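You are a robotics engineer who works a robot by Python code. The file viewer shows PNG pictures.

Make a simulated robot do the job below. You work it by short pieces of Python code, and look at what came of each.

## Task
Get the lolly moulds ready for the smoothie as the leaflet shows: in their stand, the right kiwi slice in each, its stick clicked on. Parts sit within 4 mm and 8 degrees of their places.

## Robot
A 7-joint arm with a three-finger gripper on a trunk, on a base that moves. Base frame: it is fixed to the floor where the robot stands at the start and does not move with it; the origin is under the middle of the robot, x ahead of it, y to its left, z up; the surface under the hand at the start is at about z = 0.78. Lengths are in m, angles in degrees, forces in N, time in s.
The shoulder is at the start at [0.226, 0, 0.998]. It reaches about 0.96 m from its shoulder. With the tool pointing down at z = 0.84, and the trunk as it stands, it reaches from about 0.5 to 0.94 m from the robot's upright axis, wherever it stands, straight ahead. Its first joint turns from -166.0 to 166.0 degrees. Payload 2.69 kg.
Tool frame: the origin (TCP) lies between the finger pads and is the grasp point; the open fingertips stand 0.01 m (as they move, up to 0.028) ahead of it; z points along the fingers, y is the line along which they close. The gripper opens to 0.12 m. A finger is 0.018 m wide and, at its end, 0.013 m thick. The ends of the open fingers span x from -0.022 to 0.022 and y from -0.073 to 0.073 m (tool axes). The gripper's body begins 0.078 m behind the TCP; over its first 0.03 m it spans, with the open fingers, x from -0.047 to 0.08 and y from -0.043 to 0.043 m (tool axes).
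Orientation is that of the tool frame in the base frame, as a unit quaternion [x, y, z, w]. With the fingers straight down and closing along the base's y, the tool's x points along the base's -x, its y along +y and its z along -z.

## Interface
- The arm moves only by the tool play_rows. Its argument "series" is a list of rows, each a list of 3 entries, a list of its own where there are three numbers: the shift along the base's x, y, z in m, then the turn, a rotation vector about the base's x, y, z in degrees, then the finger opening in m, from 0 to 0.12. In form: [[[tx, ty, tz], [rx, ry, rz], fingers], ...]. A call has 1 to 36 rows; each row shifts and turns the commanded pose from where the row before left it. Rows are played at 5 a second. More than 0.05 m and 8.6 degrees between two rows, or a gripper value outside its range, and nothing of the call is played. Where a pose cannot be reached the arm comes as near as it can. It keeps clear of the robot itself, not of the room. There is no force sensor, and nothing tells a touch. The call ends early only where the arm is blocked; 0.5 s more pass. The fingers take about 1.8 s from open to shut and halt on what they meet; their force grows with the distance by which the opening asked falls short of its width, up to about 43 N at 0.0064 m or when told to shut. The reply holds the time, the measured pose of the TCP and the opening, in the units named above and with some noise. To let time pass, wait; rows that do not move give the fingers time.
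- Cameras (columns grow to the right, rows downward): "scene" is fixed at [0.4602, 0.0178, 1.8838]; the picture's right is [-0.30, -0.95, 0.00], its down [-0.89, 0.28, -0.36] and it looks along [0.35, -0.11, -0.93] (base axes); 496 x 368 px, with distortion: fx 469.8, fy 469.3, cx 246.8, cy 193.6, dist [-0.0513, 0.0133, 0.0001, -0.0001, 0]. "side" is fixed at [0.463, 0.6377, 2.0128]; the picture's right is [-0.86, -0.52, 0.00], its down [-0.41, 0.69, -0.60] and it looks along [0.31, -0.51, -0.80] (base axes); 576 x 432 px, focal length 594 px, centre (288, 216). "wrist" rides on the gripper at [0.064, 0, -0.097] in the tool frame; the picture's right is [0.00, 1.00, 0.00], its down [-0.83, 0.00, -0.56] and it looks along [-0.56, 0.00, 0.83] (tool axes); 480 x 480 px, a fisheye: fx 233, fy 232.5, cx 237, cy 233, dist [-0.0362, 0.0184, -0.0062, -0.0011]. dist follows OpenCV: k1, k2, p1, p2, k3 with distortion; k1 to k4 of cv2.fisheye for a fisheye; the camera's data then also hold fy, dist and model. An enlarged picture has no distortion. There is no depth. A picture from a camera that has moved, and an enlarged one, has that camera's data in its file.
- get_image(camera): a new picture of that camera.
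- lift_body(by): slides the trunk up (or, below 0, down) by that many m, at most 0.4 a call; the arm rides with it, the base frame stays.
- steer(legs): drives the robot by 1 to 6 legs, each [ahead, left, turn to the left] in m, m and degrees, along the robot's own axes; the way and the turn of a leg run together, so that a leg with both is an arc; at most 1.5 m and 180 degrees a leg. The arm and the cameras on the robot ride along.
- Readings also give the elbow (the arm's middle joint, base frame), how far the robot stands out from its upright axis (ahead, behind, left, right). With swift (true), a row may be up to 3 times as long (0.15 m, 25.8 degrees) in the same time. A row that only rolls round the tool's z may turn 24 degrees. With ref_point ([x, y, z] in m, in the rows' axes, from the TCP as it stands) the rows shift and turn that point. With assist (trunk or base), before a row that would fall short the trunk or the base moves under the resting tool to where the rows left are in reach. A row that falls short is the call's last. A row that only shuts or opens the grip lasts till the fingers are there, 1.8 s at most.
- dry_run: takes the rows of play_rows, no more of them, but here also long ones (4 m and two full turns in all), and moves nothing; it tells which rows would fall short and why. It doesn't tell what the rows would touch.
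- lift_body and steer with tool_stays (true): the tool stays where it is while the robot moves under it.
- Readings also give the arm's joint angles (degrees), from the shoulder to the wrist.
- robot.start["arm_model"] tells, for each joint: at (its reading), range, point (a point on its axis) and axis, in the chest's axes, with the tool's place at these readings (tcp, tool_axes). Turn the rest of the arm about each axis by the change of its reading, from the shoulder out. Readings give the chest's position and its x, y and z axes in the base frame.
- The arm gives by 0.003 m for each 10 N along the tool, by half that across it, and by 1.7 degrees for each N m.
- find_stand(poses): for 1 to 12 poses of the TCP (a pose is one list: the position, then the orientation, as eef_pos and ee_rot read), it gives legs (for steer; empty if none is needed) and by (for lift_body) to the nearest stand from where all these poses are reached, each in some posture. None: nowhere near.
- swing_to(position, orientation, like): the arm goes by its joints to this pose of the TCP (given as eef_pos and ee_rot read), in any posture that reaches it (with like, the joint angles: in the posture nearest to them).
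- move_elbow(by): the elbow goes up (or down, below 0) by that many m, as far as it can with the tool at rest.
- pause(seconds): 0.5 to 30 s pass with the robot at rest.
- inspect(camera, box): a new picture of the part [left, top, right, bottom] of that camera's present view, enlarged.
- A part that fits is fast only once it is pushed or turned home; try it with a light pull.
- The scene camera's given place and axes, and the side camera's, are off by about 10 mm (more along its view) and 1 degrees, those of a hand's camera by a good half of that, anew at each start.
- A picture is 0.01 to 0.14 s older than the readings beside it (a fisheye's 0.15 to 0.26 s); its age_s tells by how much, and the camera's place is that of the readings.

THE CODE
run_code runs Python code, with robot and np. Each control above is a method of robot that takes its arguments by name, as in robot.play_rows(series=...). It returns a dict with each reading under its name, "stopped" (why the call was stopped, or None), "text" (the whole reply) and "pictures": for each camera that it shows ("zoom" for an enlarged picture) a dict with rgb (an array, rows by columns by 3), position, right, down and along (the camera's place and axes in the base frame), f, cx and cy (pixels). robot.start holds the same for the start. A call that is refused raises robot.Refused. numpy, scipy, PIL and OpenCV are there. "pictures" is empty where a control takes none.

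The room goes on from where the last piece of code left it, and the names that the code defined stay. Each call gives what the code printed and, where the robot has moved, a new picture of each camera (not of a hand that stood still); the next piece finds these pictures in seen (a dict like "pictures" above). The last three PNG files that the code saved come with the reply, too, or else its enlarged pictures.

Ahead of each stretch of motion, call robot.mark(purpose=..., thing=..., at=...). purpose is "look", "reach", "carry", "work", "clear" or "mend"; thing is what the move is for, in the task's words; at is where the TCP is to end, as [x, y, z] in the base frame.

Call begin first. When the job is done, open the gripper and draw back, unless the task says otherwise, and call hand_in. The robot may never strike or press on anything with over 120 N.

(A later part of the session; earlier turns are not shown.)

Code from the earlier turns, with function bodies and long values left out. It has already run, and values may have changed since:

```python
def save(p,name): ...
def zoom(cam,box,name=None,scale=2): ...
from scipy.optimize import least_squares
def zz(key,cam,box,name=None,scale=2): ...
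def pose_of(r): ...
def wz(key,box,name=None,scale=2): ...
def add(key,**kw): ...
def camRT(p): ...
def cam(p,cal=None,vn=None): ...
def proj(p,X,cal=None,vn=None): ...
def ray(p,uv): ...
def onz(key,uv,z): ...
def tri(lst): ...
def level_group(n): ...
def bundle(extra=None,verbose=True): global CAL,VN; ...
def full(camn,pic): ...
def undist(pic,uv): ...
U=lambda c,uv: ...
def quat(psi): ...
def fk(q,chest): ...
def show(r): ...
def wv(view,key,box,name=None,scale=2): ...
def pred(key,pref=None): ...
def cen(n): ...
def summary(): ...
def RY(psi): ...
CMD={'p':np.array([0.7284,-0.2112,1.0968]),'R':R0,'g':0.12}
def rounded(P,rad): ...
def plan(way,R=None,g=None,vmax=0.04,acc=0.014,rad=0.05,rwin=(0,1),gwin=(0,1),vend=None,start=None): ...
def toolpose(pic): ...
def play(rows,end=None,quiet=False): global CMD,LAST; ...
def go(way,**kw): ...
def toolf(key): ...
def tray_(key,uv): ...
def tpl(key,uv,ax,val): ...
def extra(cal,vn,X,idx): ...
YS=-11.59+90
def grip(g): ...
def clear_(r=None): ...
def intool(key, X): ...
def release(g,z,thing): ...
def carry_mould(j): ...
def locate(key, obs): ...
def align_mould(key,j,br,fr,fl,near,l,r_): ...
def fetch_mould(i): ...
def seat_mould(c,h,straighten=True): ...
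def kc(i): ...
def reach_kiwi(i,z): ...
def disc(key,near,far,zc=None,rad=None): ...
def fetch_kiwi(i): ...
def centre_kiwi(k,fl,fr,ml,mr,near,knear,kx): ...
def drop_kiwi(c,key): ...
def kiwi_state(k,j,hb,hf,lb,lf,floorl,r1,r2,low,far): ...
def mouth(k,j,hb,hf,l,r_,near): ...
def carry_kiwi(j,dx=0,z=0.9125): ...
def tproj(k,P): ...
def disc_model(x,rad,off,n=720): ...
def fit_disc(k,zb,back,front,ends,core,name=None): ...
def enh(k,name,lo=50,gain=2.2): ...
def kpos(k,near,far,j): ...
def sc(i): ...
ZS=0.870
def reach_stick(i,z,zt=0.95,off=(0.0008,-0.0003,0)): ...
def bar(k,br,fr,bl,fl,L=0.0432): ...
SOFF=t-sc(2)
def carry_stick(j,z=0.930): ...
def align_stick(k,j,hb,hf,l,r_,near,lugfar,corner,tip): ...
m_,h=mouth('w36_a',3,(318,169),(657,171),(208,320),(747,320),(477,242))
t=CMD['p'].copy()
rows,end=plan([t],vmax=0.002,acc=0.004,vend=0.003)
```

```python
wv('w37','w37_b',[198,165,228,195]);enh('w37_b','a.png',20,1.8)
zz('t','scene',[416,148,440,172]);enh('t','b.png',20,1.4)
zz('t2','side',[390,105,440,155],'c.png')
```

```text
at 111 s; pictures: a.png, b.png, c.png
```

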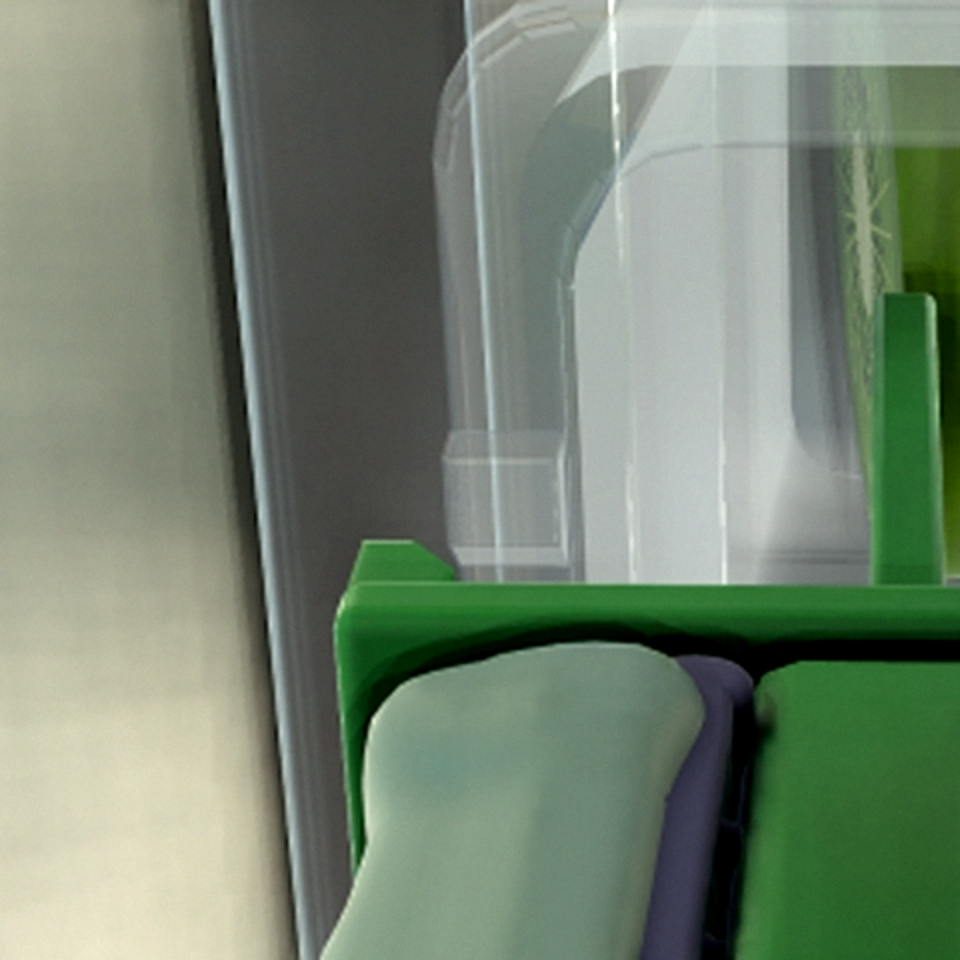

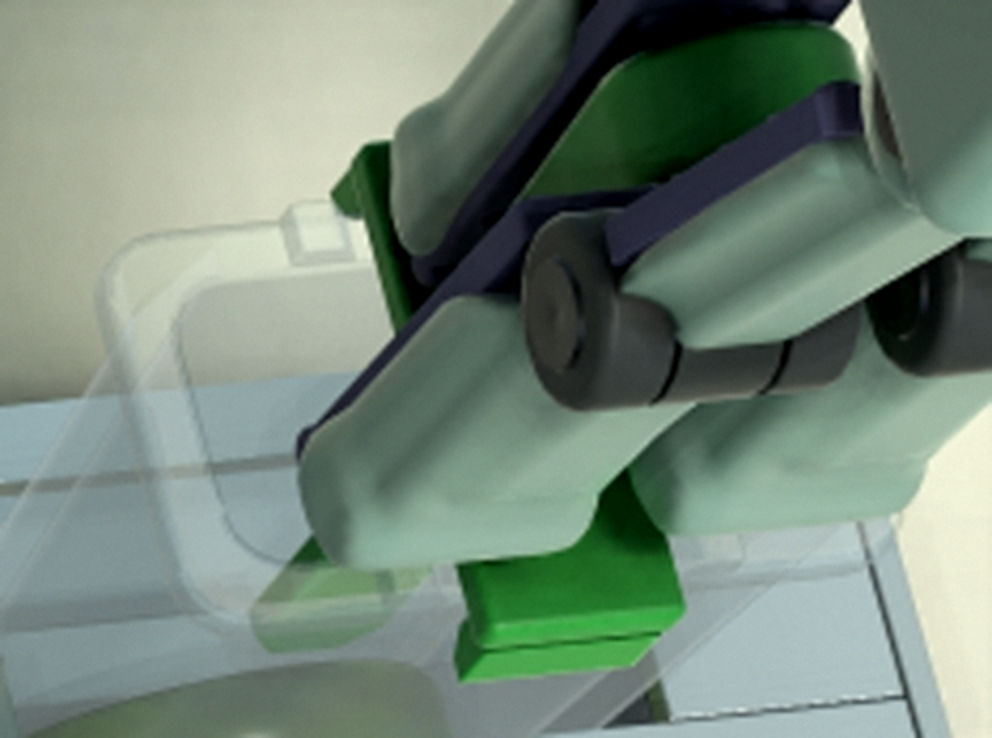

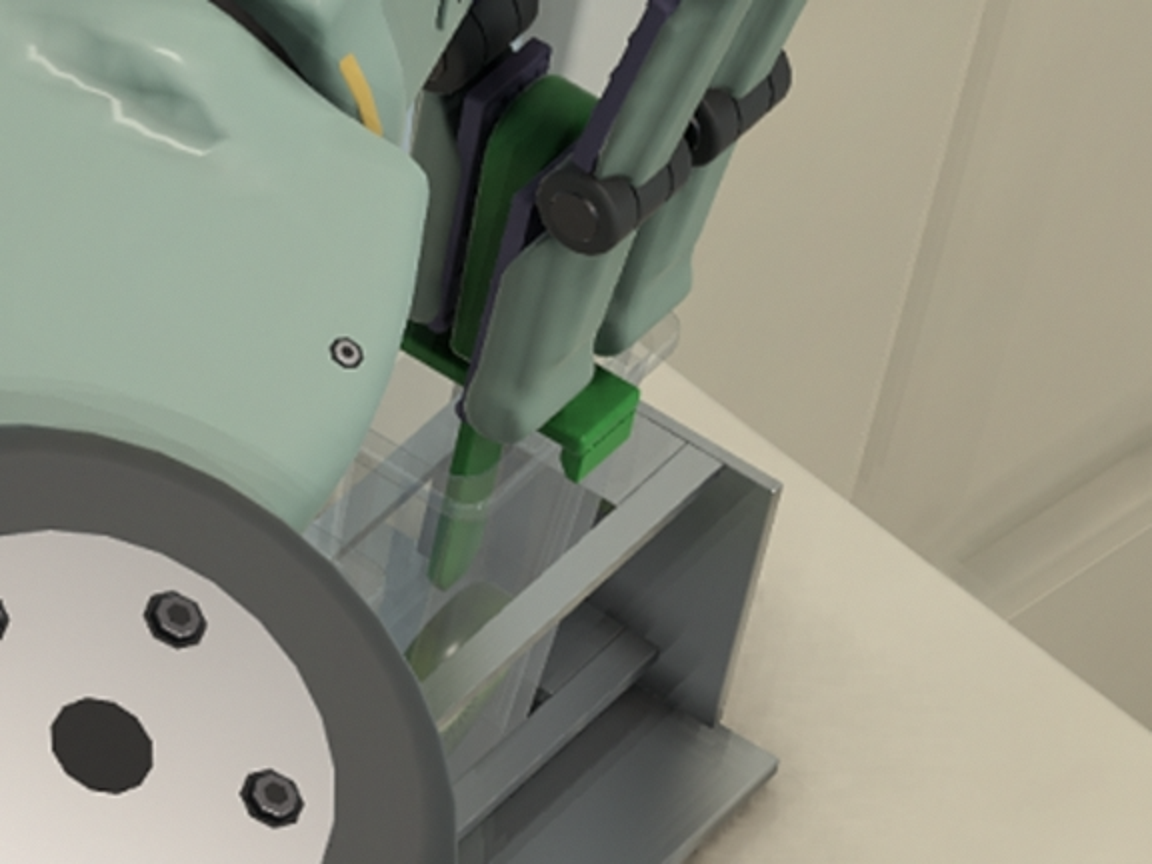

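```python
t=CMD['p'].copy();t[2]=0.921
rows,end=plan([t],vmax=0.005,acc=0.004,vend=0.003)
r=play(rows)
wv('w38','w38_a',[190,130,290,230],'a.png');print(toolf('w38_a')[0]-CMD['p'])
zz('t','scene',[400,135,460,180],'b.png')
```

```text
t 112.0 rows 3 stopped None cmd [ 0.7771 -0.5236  0.921 ] err mm [1.2 0.  0.3] rot err [ 0.   -0.   -0.18] gap 0.0119
   q [14.3, 108.7, 90.3, 72.5, 72.1, 95.2, 14.3] elbow [0.7279, -0.1679, 1.1098] chest [0.307, -0.0495, 0.9981] quat [-0.631, 0.776, 0.0, 0.0]
[-0.0002 -0.0002 -0.0007]
at 112 s; pictures: scene, wrist, side, a.png, b.png
```

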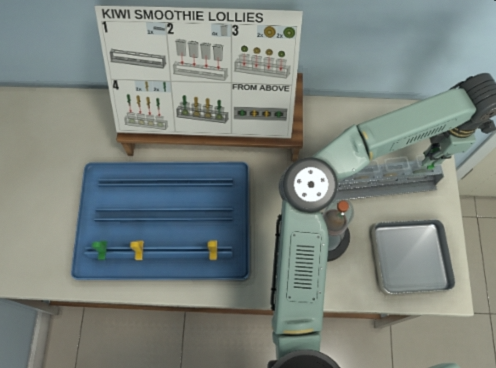

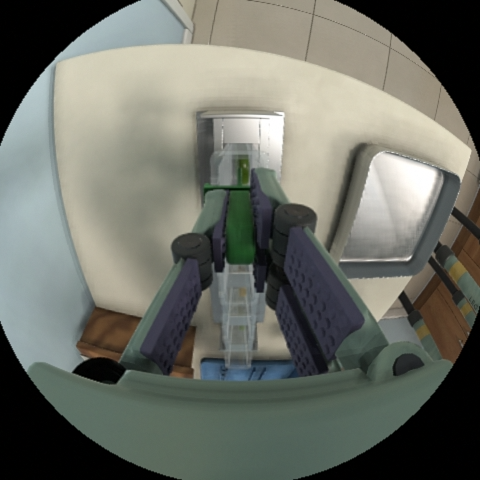

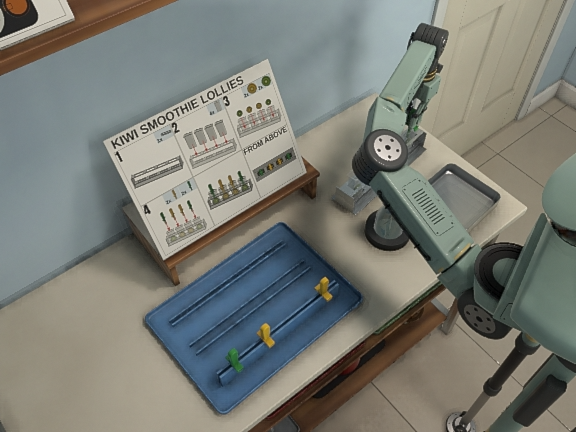

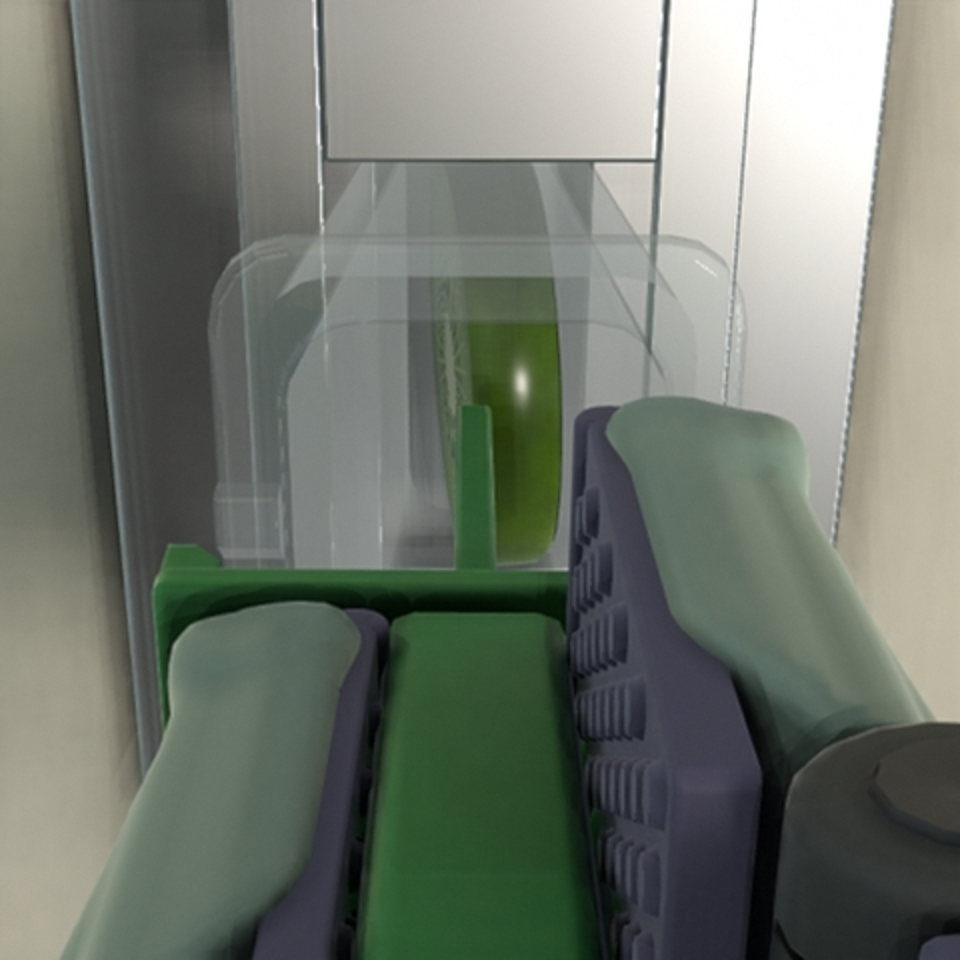

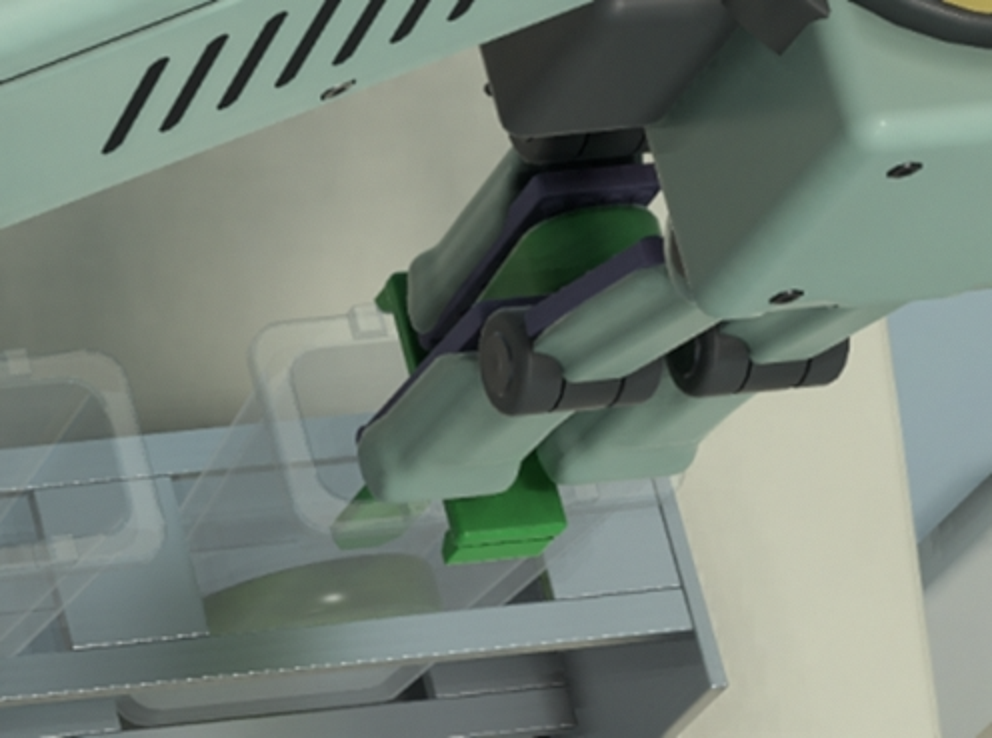

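```python
t=CMD['p'].copy();t[2]=0.9165
rows,end=plan([t],vmax=0.004,acc=0.004,vend=0.003)
r=play(rows)
r=release(0.03,0.975,'stick')
wv('w39','w39_a',[195,115,285,205],'a.png')
def fetch_stick(i,zt=0.975):
    rows=reach_stick(i,ZS,zt=zt-0.015,off=SOFF)
    return play(rows+grip(0.004))
r=fetch_stick(3);clear_()
wv('w40','w40_a',[190,130,290,230],'b.png');print(toolf('w40_a')[0]-CMD['p'])
zz('sc_f3','scene',[385,135,455,187],'c.png')
```

```text
t 112.6 rows 2 stopped None cmd [ 0.7771 -0.5236  0.9165] err mm [ 2.9 -1.3  1. ] rot err [ 0.07 -0.09 -0.34] gap 0.0119
   q [14.3, 108.3, 90.5, 72.6, 72.3, 94.9, 14.3] elbow [0.7319, -0.1669, 1.1114] chest [0.3069, -0.0495, 0.9982] quat [-0.63, 0.777, 0.0, 0.001]
t 114.1 rows 4 stopped None cmd [ 0.7771 -0.5236  0.975 ] err mm [ 0.6 -0.1 -0.7] rot err [ 0.   -0.    0.14] gap 0.0302
   q [16.0, 112.3, 88.2, 67.3, 69.8, 100.0, 15.9] elbow [0.7189, -0.1768, 1.1351] chest [0.3071, -0.0495, 0.9981] quat [-0.633, 0.774, 0.0, 0.0]
t 119.1 rows 19 stopped None cmd [0.7401 0.0213 0.87  ] err mm [ 0.6 -0.8 -0.2] rot err [ 0.12  0.23 -0.14] gap 0.0123
   q [-79.1, 98.2, 74.2, 131.9, 73.2, 96.2, 53.0] elbow [0.5077, 0.2911, 1.0571] chest [0.3074, -0.0501, 0.9965] quat [-0.589, 0.808, 0.002, -0.001]
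   plant clearance upper/fore/elbow/hand [0.249 0.203 0.449 0.176]
[-0.0006 -0.0001 -0.0003]
at 119 s; pictures: scene, wrist, side, a.png, b.png, c.png
```

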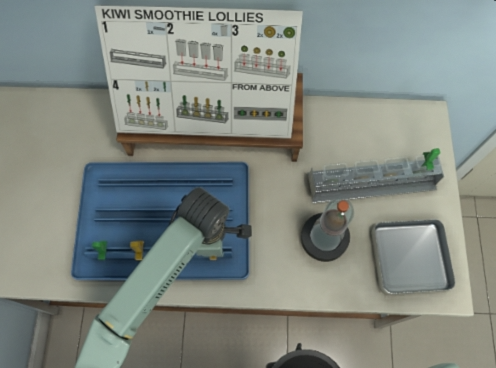

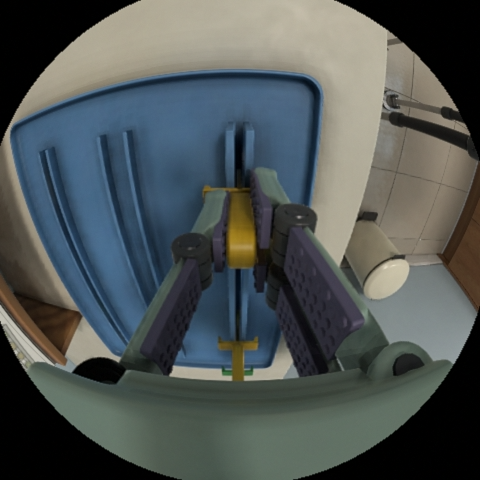

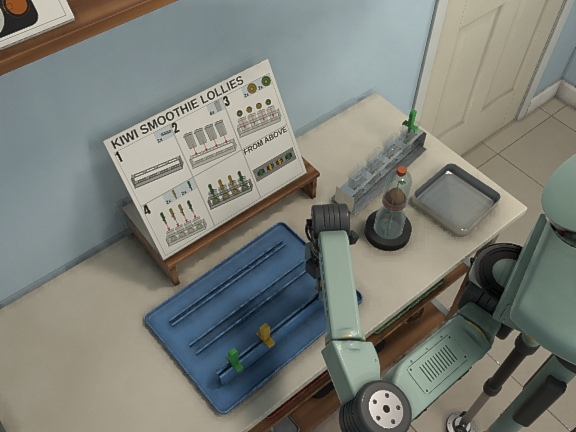

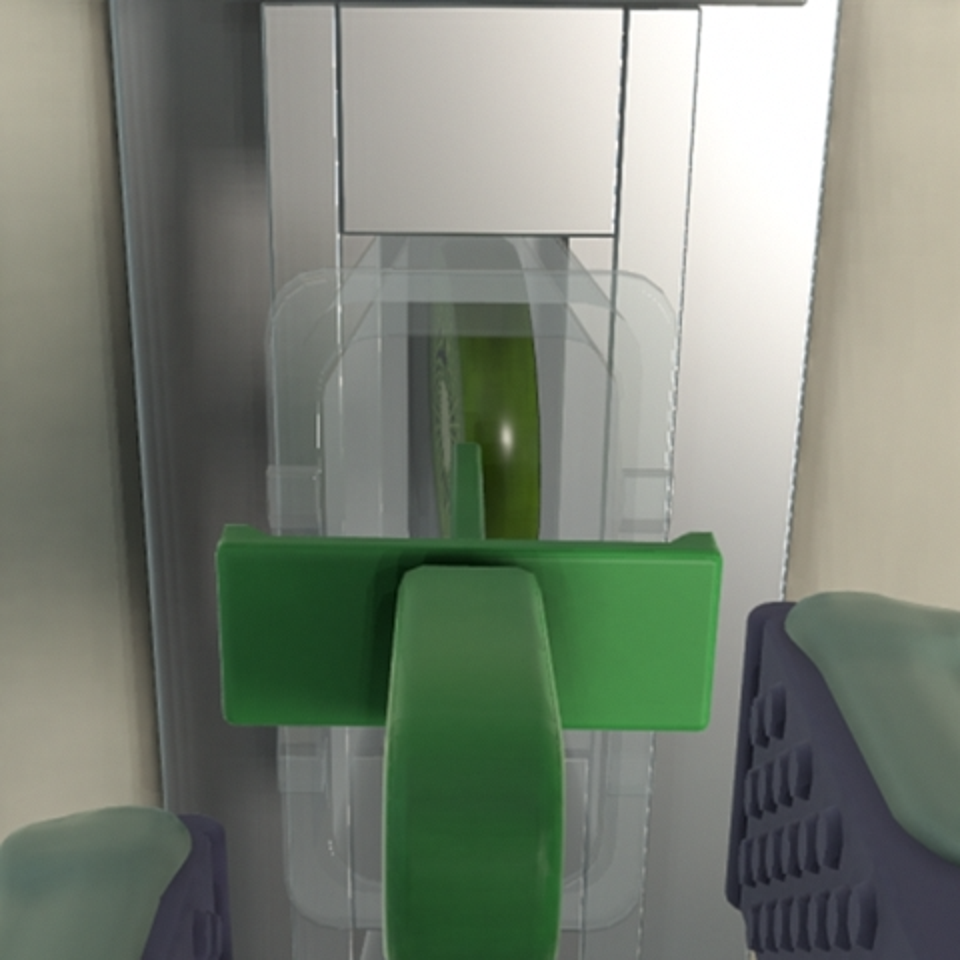

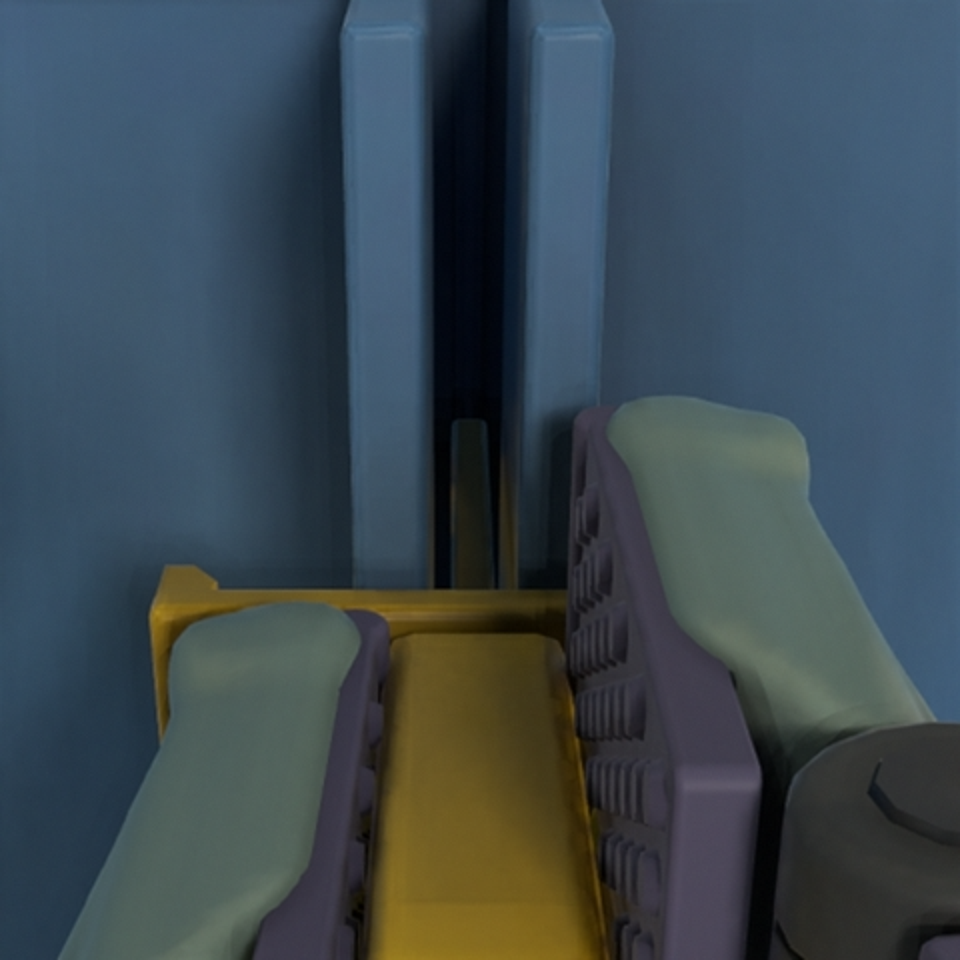

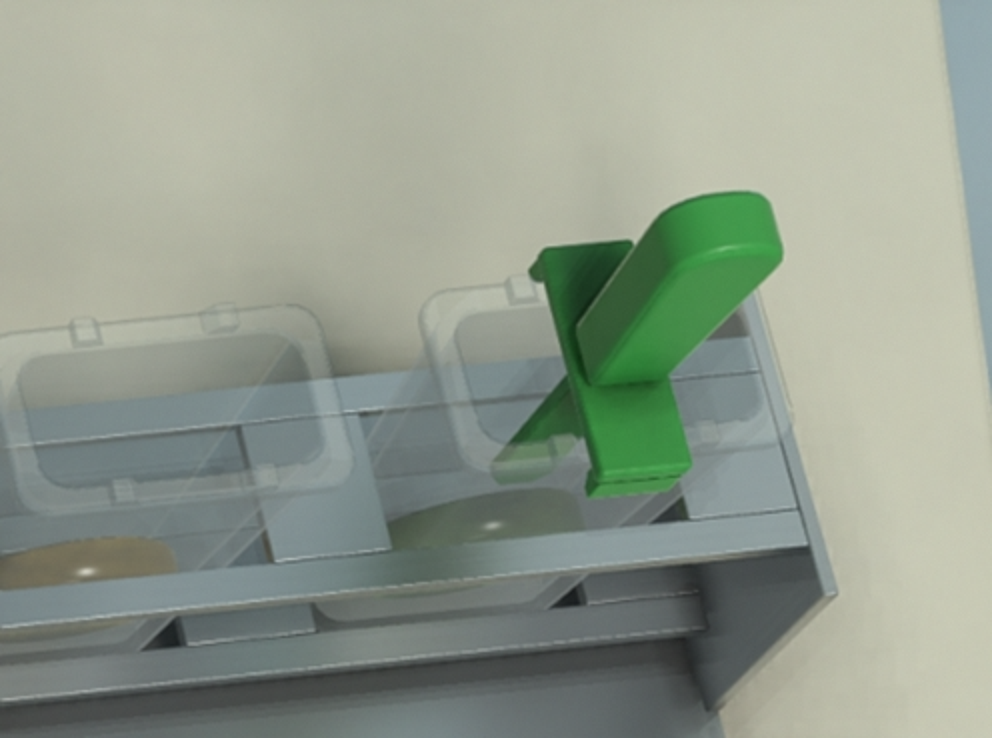

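```python
def inhand(k,corner):
    zc=least_squares(lambda z:[tpl(k,corner,2,z[0])[1]+0.02135],[0.034]).x[0];c=tpl(k,corner,2,zc);print('bar',c*1000);return c[0]-0.00785,zc
bx,zc=inhand('w40_a',(149,612));print(bx,zc,tpl('w40_a',(469,420),2,zc+0.045)*1000)
OFF=RY(YS).apply([-bx-0.0003,0.0005,0])
r=carry_stick(2,z=0.928);clear_()
wv('w41','w41_a',[190,130,290,230],'a.png');pred('w41_a');print(toolf('w41_a')[0]-CMD['p'])
```

```text
bar [  7.1107 -21.35    31.5167]
-0.0007392968573593055 0.031516690064434034 [ 5.5701 -0.2787 76.5167]
t 123.5 rows 20 stopped None cmd [ 0.7929 -0.4495  0.928 ] err mm [ 1.  -0.   0.4] rot err [ 0.07 -0.09 -0.18] gap 0.0123
   q [1.4, 112.0, 89.0, 84.5, 68.2, 92.9, 15.1] elbow [0.7362, -0.0935, 1.1363] chest [0.3078, -0.0495, 0.9973] quat [-0.631, 0.776, 0.0, 0.001]
   plant clearance upper/fore/elbow/hand [0.11  0.079 0.098 0.142]
w41_a H1br=(353,856),H1fr=(605,860),H2bl=(348,672),H2br=(333,91),H2fl=(614,675),H2fr=(643,97)
[0.0003 0.0003 0.0013]
at 123 s; pictures: scene, wrist, side, a.png
```

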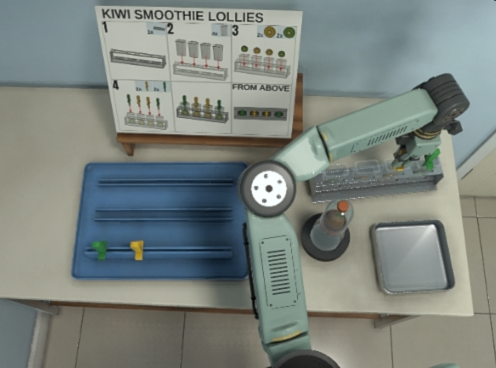

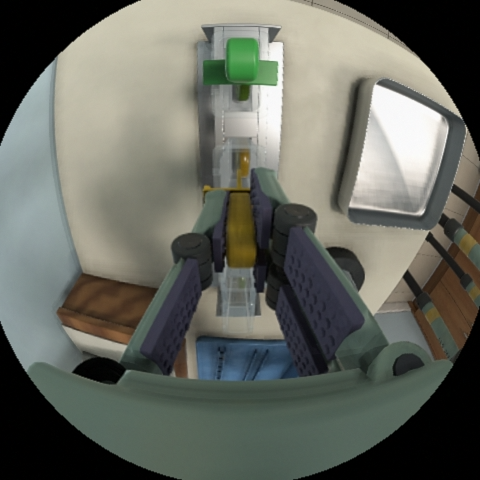

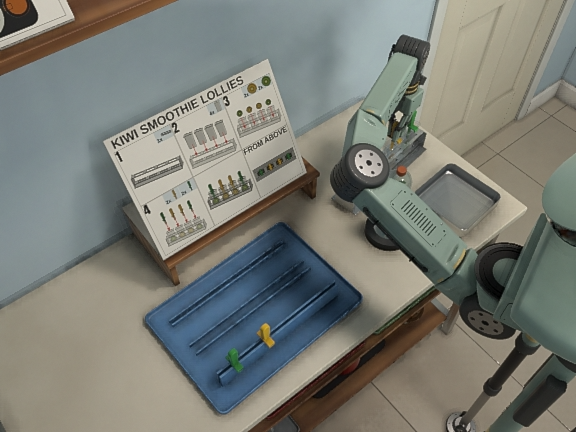

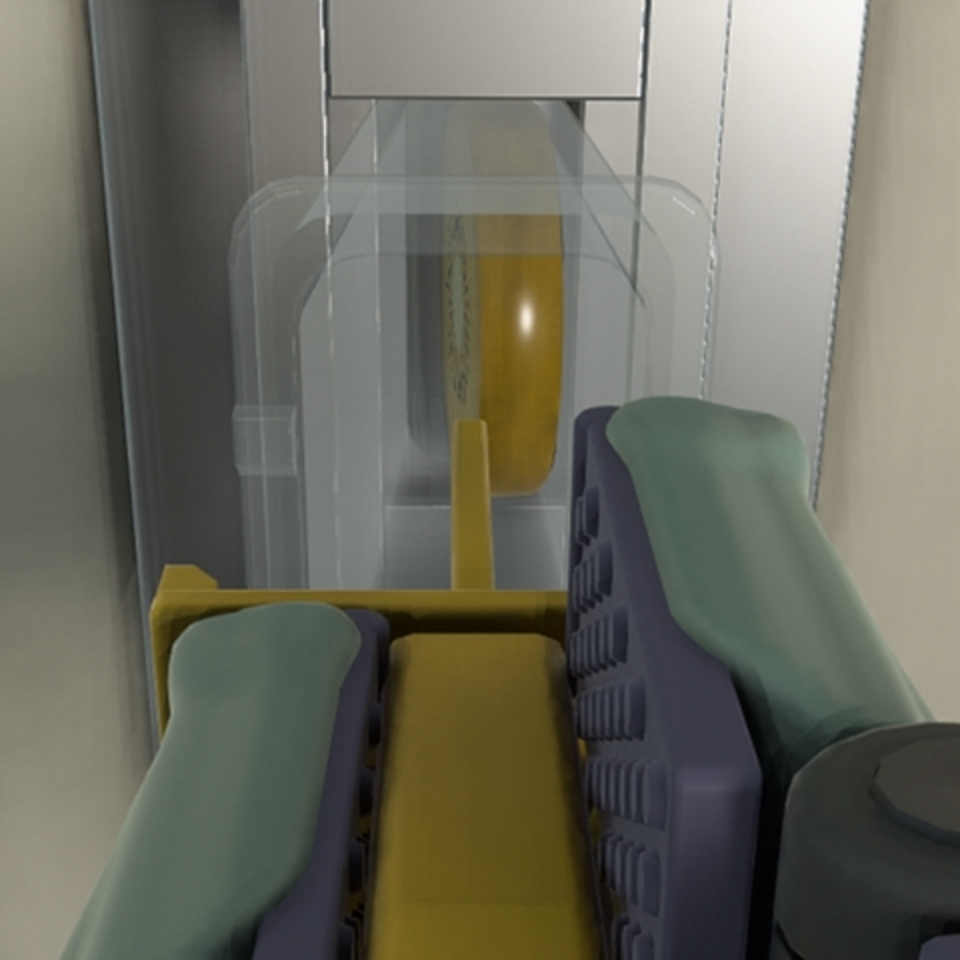

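```python
def stick_corr(k,j,hb,hf,l,r_,near,under):
    m_,h=mouth(k,j,hb,hf,l,r_,near)
    # reference: the first stick, whose lower edge was at row 569 when it was centred on a mould at x=-0.3 mm
    bx=tpl(k,under,2,0.0365)[0]-tpl('w35_a',(400,569),2,0.0365)[0]-0.0003
    c=np.array([m_[0]-bx,m_[1]+0.00015,0]);zc=CMD['p'][2]-(m_[2]-0.0387)
    print('bar x %.2f'%(bx*1e3),'corr',c*1000,'contact z %.4f'%zc);return c,zc,h
def click(c,zc,key):
    t=CMD['p']+CMD['R'].apply(c);a=t.copy();a[2]=zc+0.007;t[2]=zc-0.0075
    robot.mark(purpose='work',thing='stick',at=[float(t[0]),float(t[1]),float(zc)])
    rows,end=plan([a,t],vmax=0.0045,acc=0.004,vend=0.002,rad=0.002);play(rows)
    wv(key,key+'_a',[190,130,290,230],'a.png')
    t=t.copy();t[2]=zc+0.004
    rows,end=plan([t],vmax=0.005,acc=0.004,vend=0.003);play(rows)
    wv(key+'p',key+'_b',[190,130,290,230],'b.png')
c,zc,h=stick_corr('w41_a',2,(331,98),(641,99),(229,255),(720,255),(475,183),(400,590))
click(c,zc,'w42')
```

```text
hole [ 1.3162  1.0929 92.9647] rim z 53.8 x -0.16 y -0.23
bar x -1.78 corr [ 1.6211 -0.0781  0.    ] contact z 0.9129
t 124.9 rows 6 stopped None cmd [ 0.7926 -0.4511  0.9054] err mm [-0.  -0.6 10.1] rot err [-0.19 -0.31 -0.18] gap 0.0123
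   q [1.6, 110.9, 89.9, 85.3, 69.4, 91.6, 14.5] elbow [0.743, -0.092, 1.1277] chest [0.3062, -0.0489, 0.9977] quat [-0.631, 0.776, -0.003, 0.001]
t 125.7 rows 3 stopped None cmd [ 0.7926 -0.4511  0.9169] err mm [ 1.7 -0.4 -1.5] rot err [ 0.25  0.06 -0.18] gap 0.0123
   q [1.7, 111.1, 89.9, 84.9, 69.0, 92.0, 14.8] elbow [0.7421, -0.095, 1.1271] chest [0.308, -0.0504, 0.9975] quat [-0.631, 0.776, 0.002, 0.001]
at 126 s; pictures: scene, wrist, side, a.png, b.png
```

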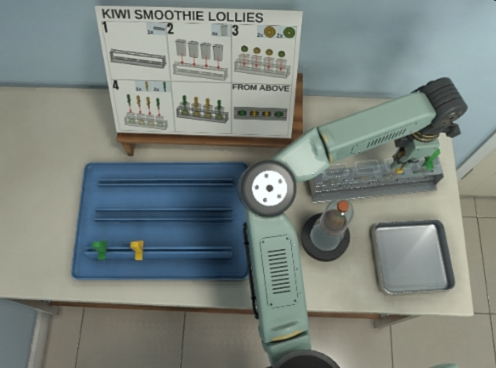

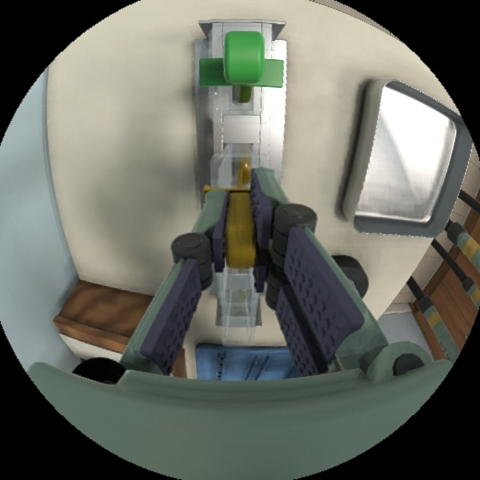

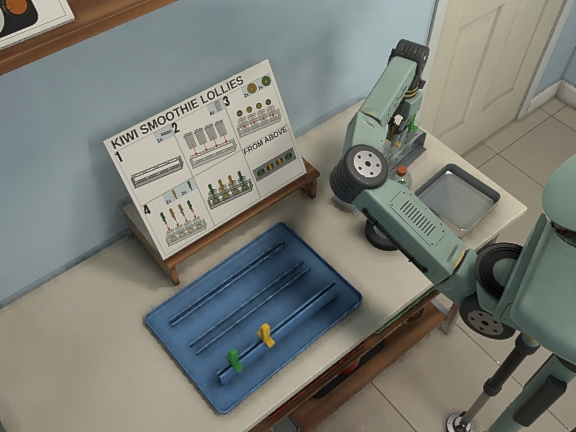

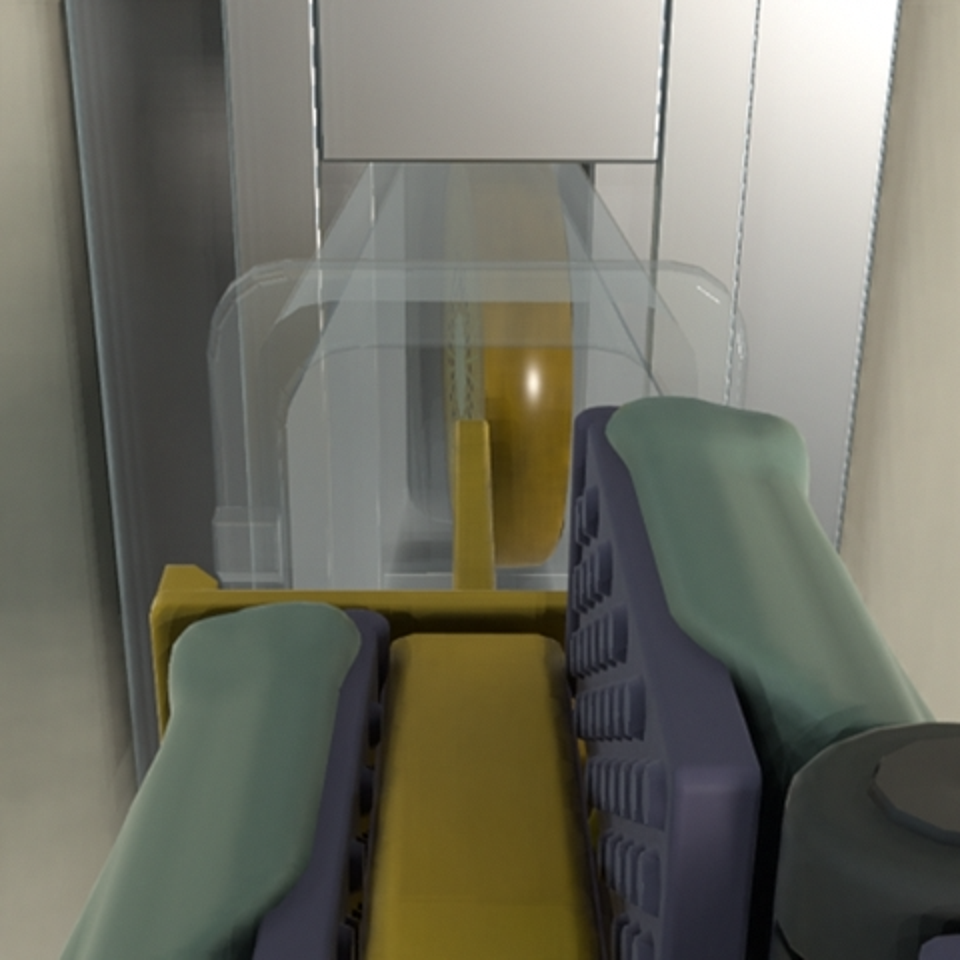

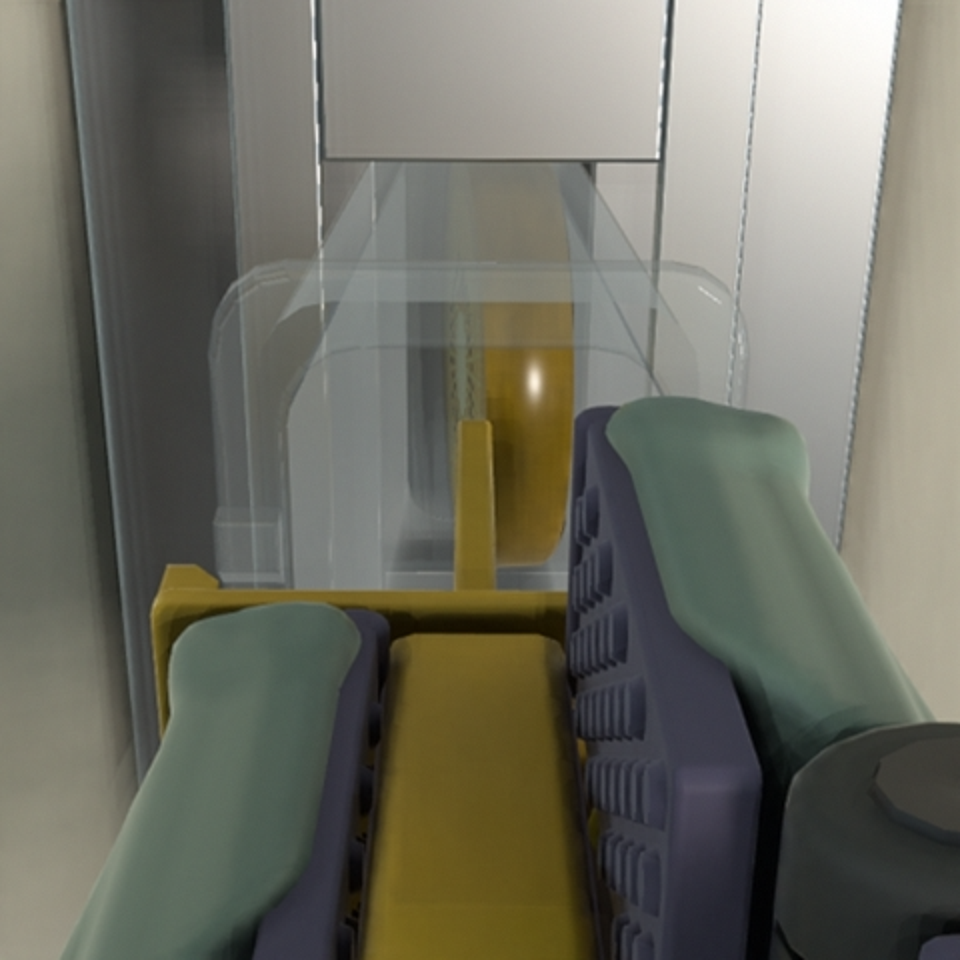

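```python
t=CMD['p'].copy();t[2]=0.9205
rows,end=plan([t],vmax=0.004,acc=0.004,vend=0.003);r=play(rows)
wv('w43','w43_a',[190,130,290,230],'a.png')
```

```text
t 126.4 rows 2 stopped None cmd [ 0.7926 -0.4511  0.9205] err mm [ 2.2 -0.2 -0.5] rot err [-0.    0.   -0.11] gap 0.0123
   q [1.6, 111.3, 89.7, 84.7, 68.8, 92.3, 14.9] elbow [0.74, -0.0956, 1.1284] chest [0.3081, -0.0503, 0.9978] quat [-0.631, 0.775, 0.0, 0.0]
at 126 s; pictures: scene, wrist, side, a.png
```

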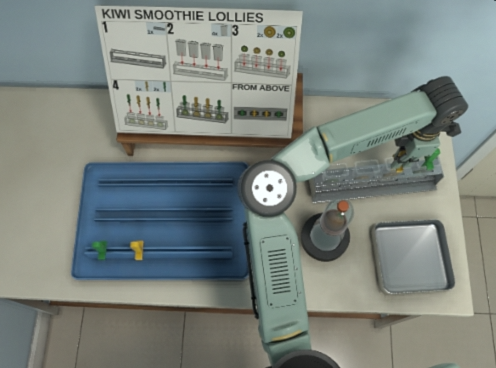

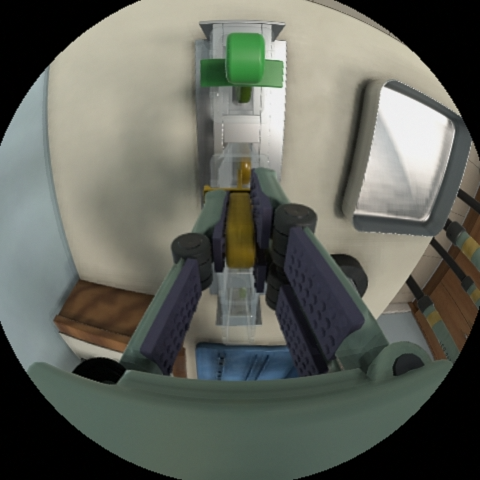

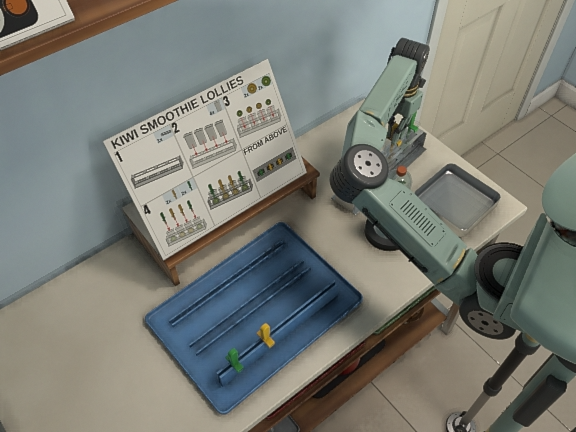

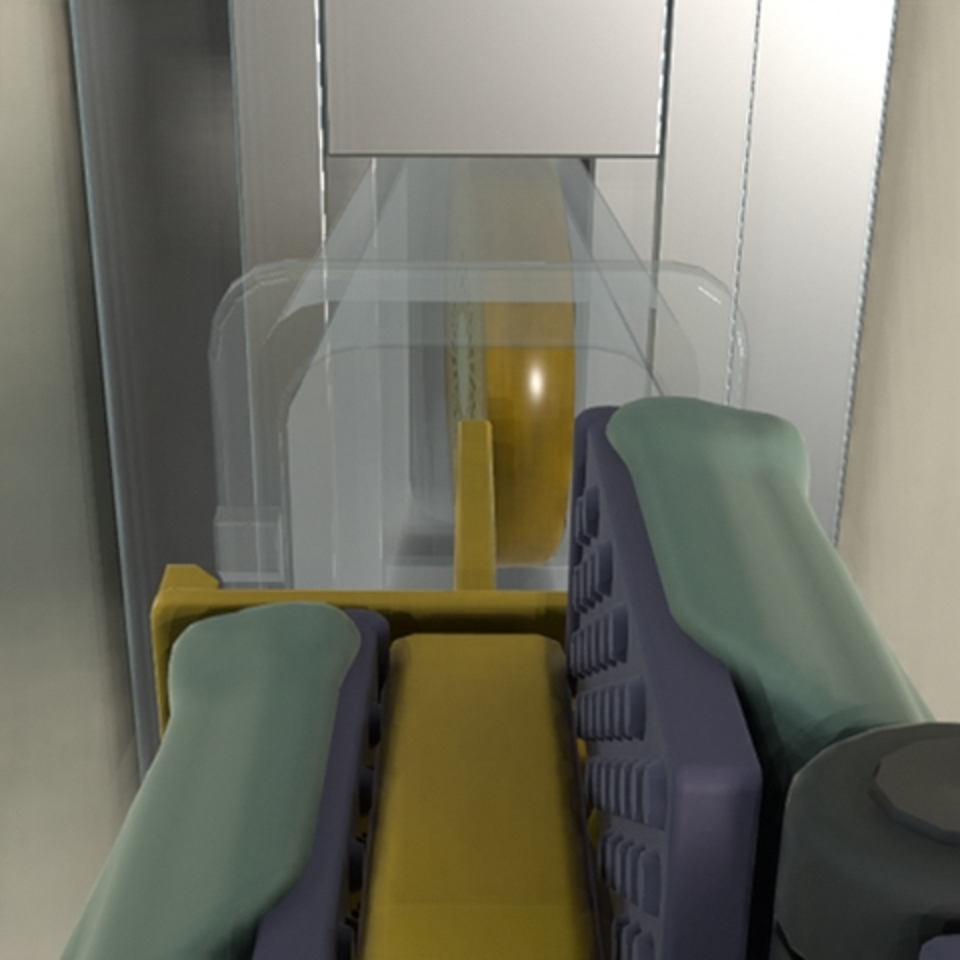

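```python
t=CMD['p'].copy();t[2]=0.9155
rows,end=plan([t],vmax=0.004,acc=0.004,vend=0.003)
r=play(rows)
r=release(0.03,0.975,'stick')
wv('w44','w44_a',[195,115,285,205],'a.png')
r=fetch_stick(1);clear_()
wv('w45','w45_a',[190,130,290,230],'b.png');print(toolf('w45_a')[0]-CMD['p'])
zz('t','scene',[335,135,455,205],'c.png')
```

```text
t 127.1 rows 2 stopped None cmd [ 0.7926 -0.4511  0.9155] err mm [ 1.2 -1.3  0.3] rot err [-0.    0.   -0.11] gap 0.0123
   q [1.8, 111.0, 89.9, 84.9, 69.1, 92.0, 14.7] elbow [0.7431, -0.0973, 1.1277] chest [0.308, -0.0503, 0.9979] quat [-0.631, 0.775, 0.0, 0.0]
t 129.0 rows 4 stopped None cmd [ 0.7926 -0.4511  0.975 ] err mm [ 2.7 -1.2 -0.2] rot err [-0.    0.   -0.11] gap 0.0298
   q [3.0, 114.9, 86.8, 79.7, 66.0, 97.2, 16.8] elbow [0.7322, -0.104, 1.1506] chest [0.3081, -0.0504, 0.9978] quat [-0.631, 0.775, 0.0, 0.0]
t 134.2 rows 21 stopped None cmd [0.7916 0.1836 0.87  ] err mm [ 0.6  0.4 -0.5] rot err [-0.07  0.09  0.11] gap 0.0121
   q [-88.2, 100.7, 80.9, 111.4, 76.6, 94.4, 82.9] elbow [0.4524, 0.3029, 1.0726] chest [0.3081, -0.0504, 0.9977] quat [-0.591, 0.807, 0.0, -0.001]
   plant clearance upper/fore/elbow/hand [0.249 0.362 0.479 0.346]
[ 0.0003 -0.0001  0.0008]
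at 134 s; pictures: scene, wrist, side, a.png, b.png, c.png
```

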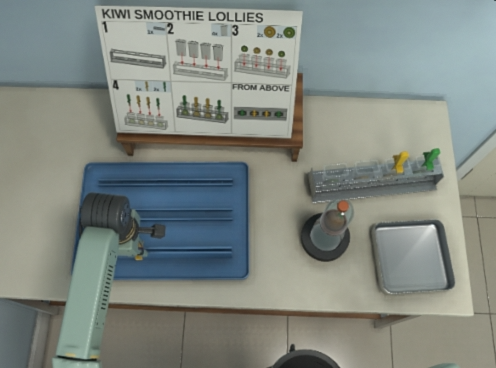

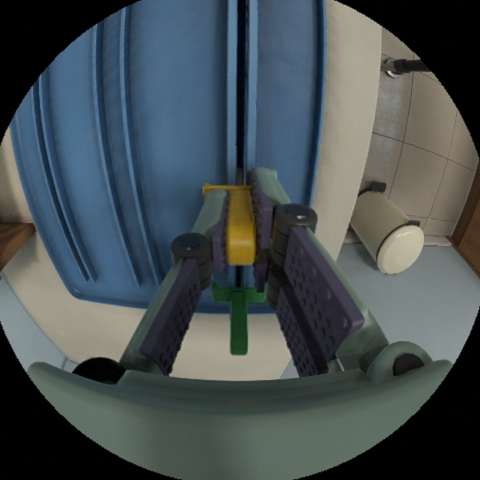

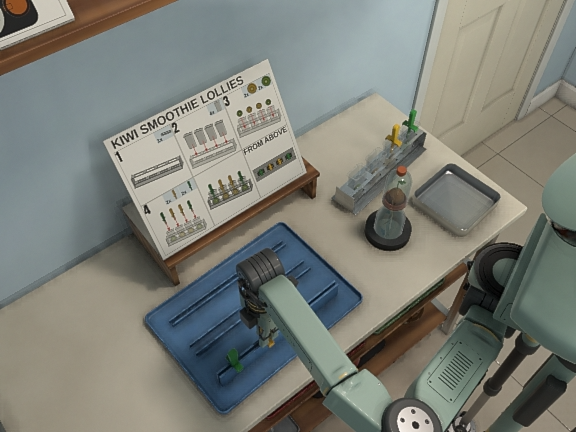

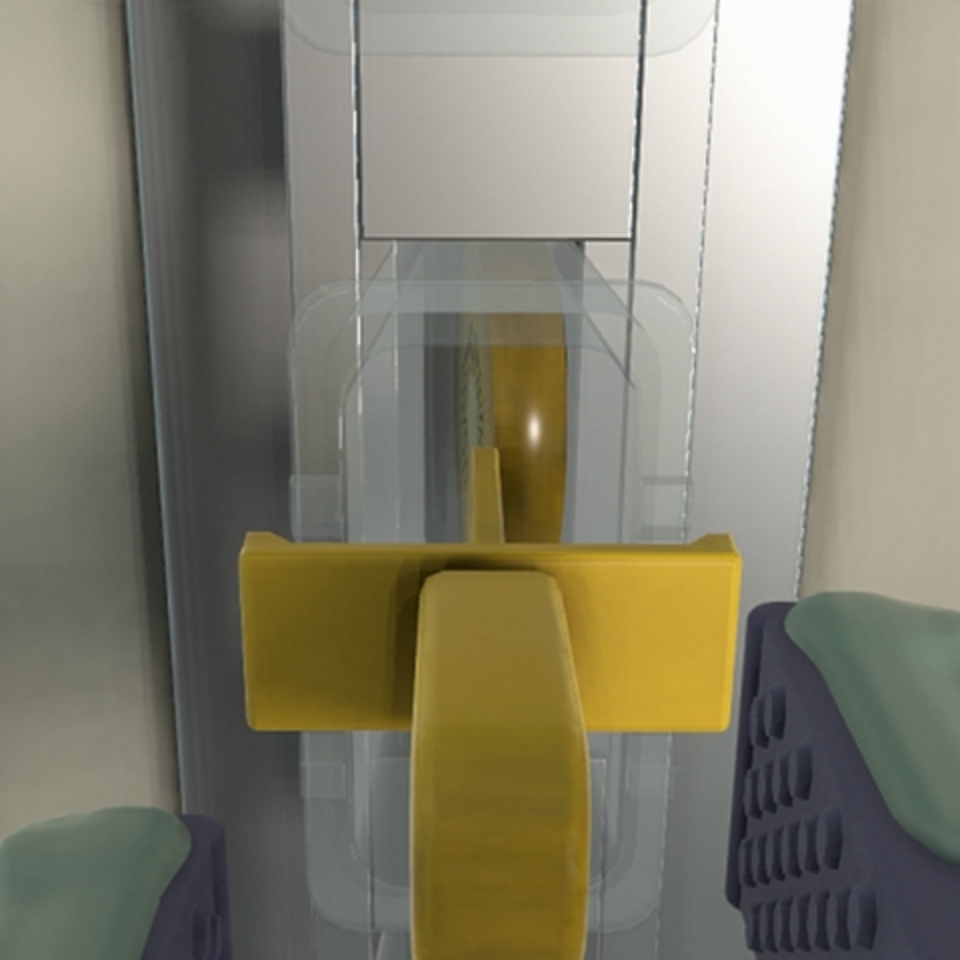

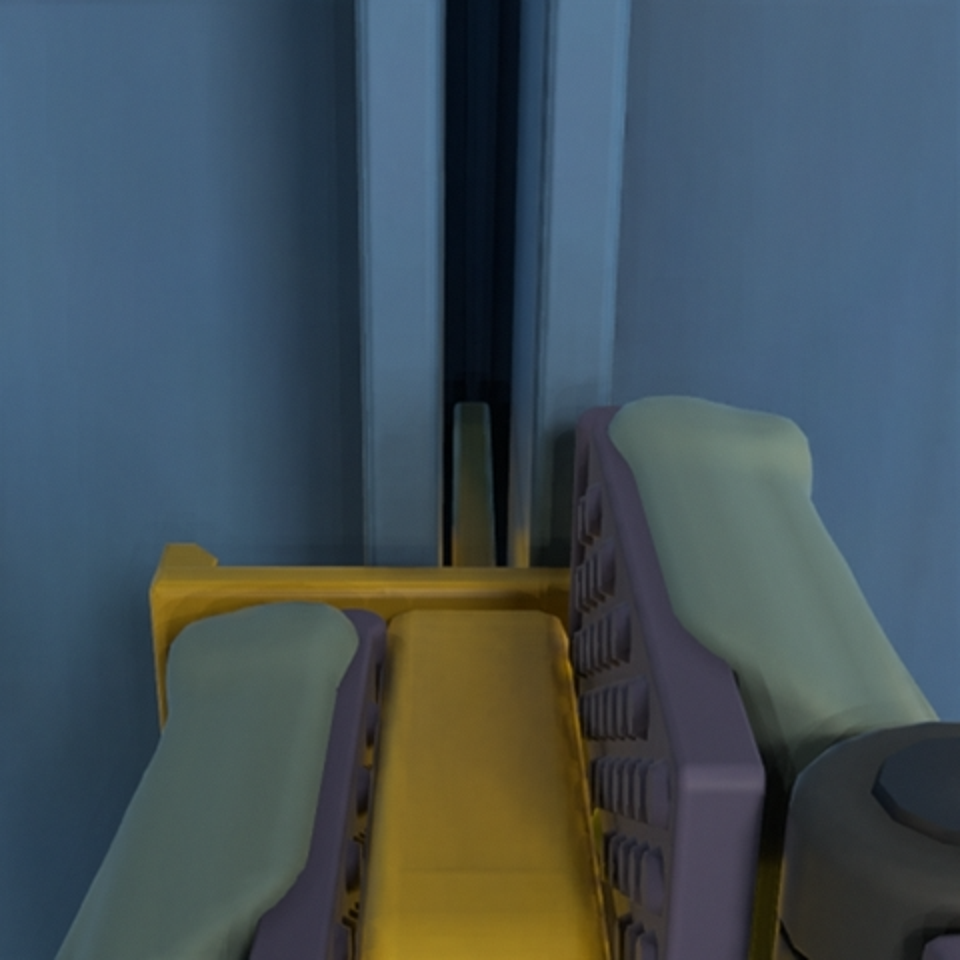

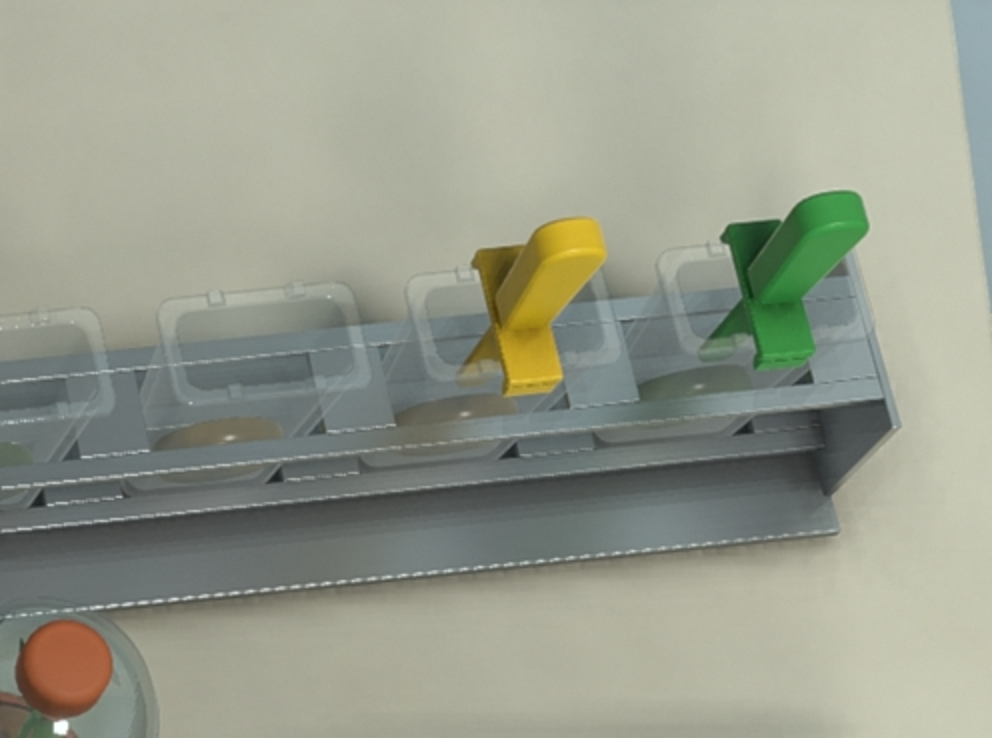

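```python
OFF=RY(YS).apply([0.0,0.0003,0])
r=carry_stick(1,z=0.928);clear_()
wv('w46','w46_a',[190,130,290,230],'a.png');pred('w46_a');print(toolf('w46_a')[0]-CMD['p'])
```

```text
t 139.0 rows 22 stopped None cmd [ 0.8077 -0.3786  0.928 ] err mm [ 1.1 -0.7  1. ] rot err [-0.07  0.09 -0.02] gap 0.0121
   q [-10.2, 111.7, 85.8, 93.4, 68.0, 92.7, 17.0] elbow [0.7412, -0.0236, 1.1354] chest [0.3081, -0.0502, 0.9989] quat [-0.632, 0.775, 0.0, -0.001]
   plant clearance upper/fore/elbow/hand [0.149 0.094 0.151 0.091]
w46_a H0br=(347,874),H0fr=(597,877),H1bl=(341,689),H1br=(329,115),H1fl=(608,694),H1fr=(640,120)
[0.0002 0.0004 0.0008]
at 139 s; pictures: scene, wrist, side, a.png
```

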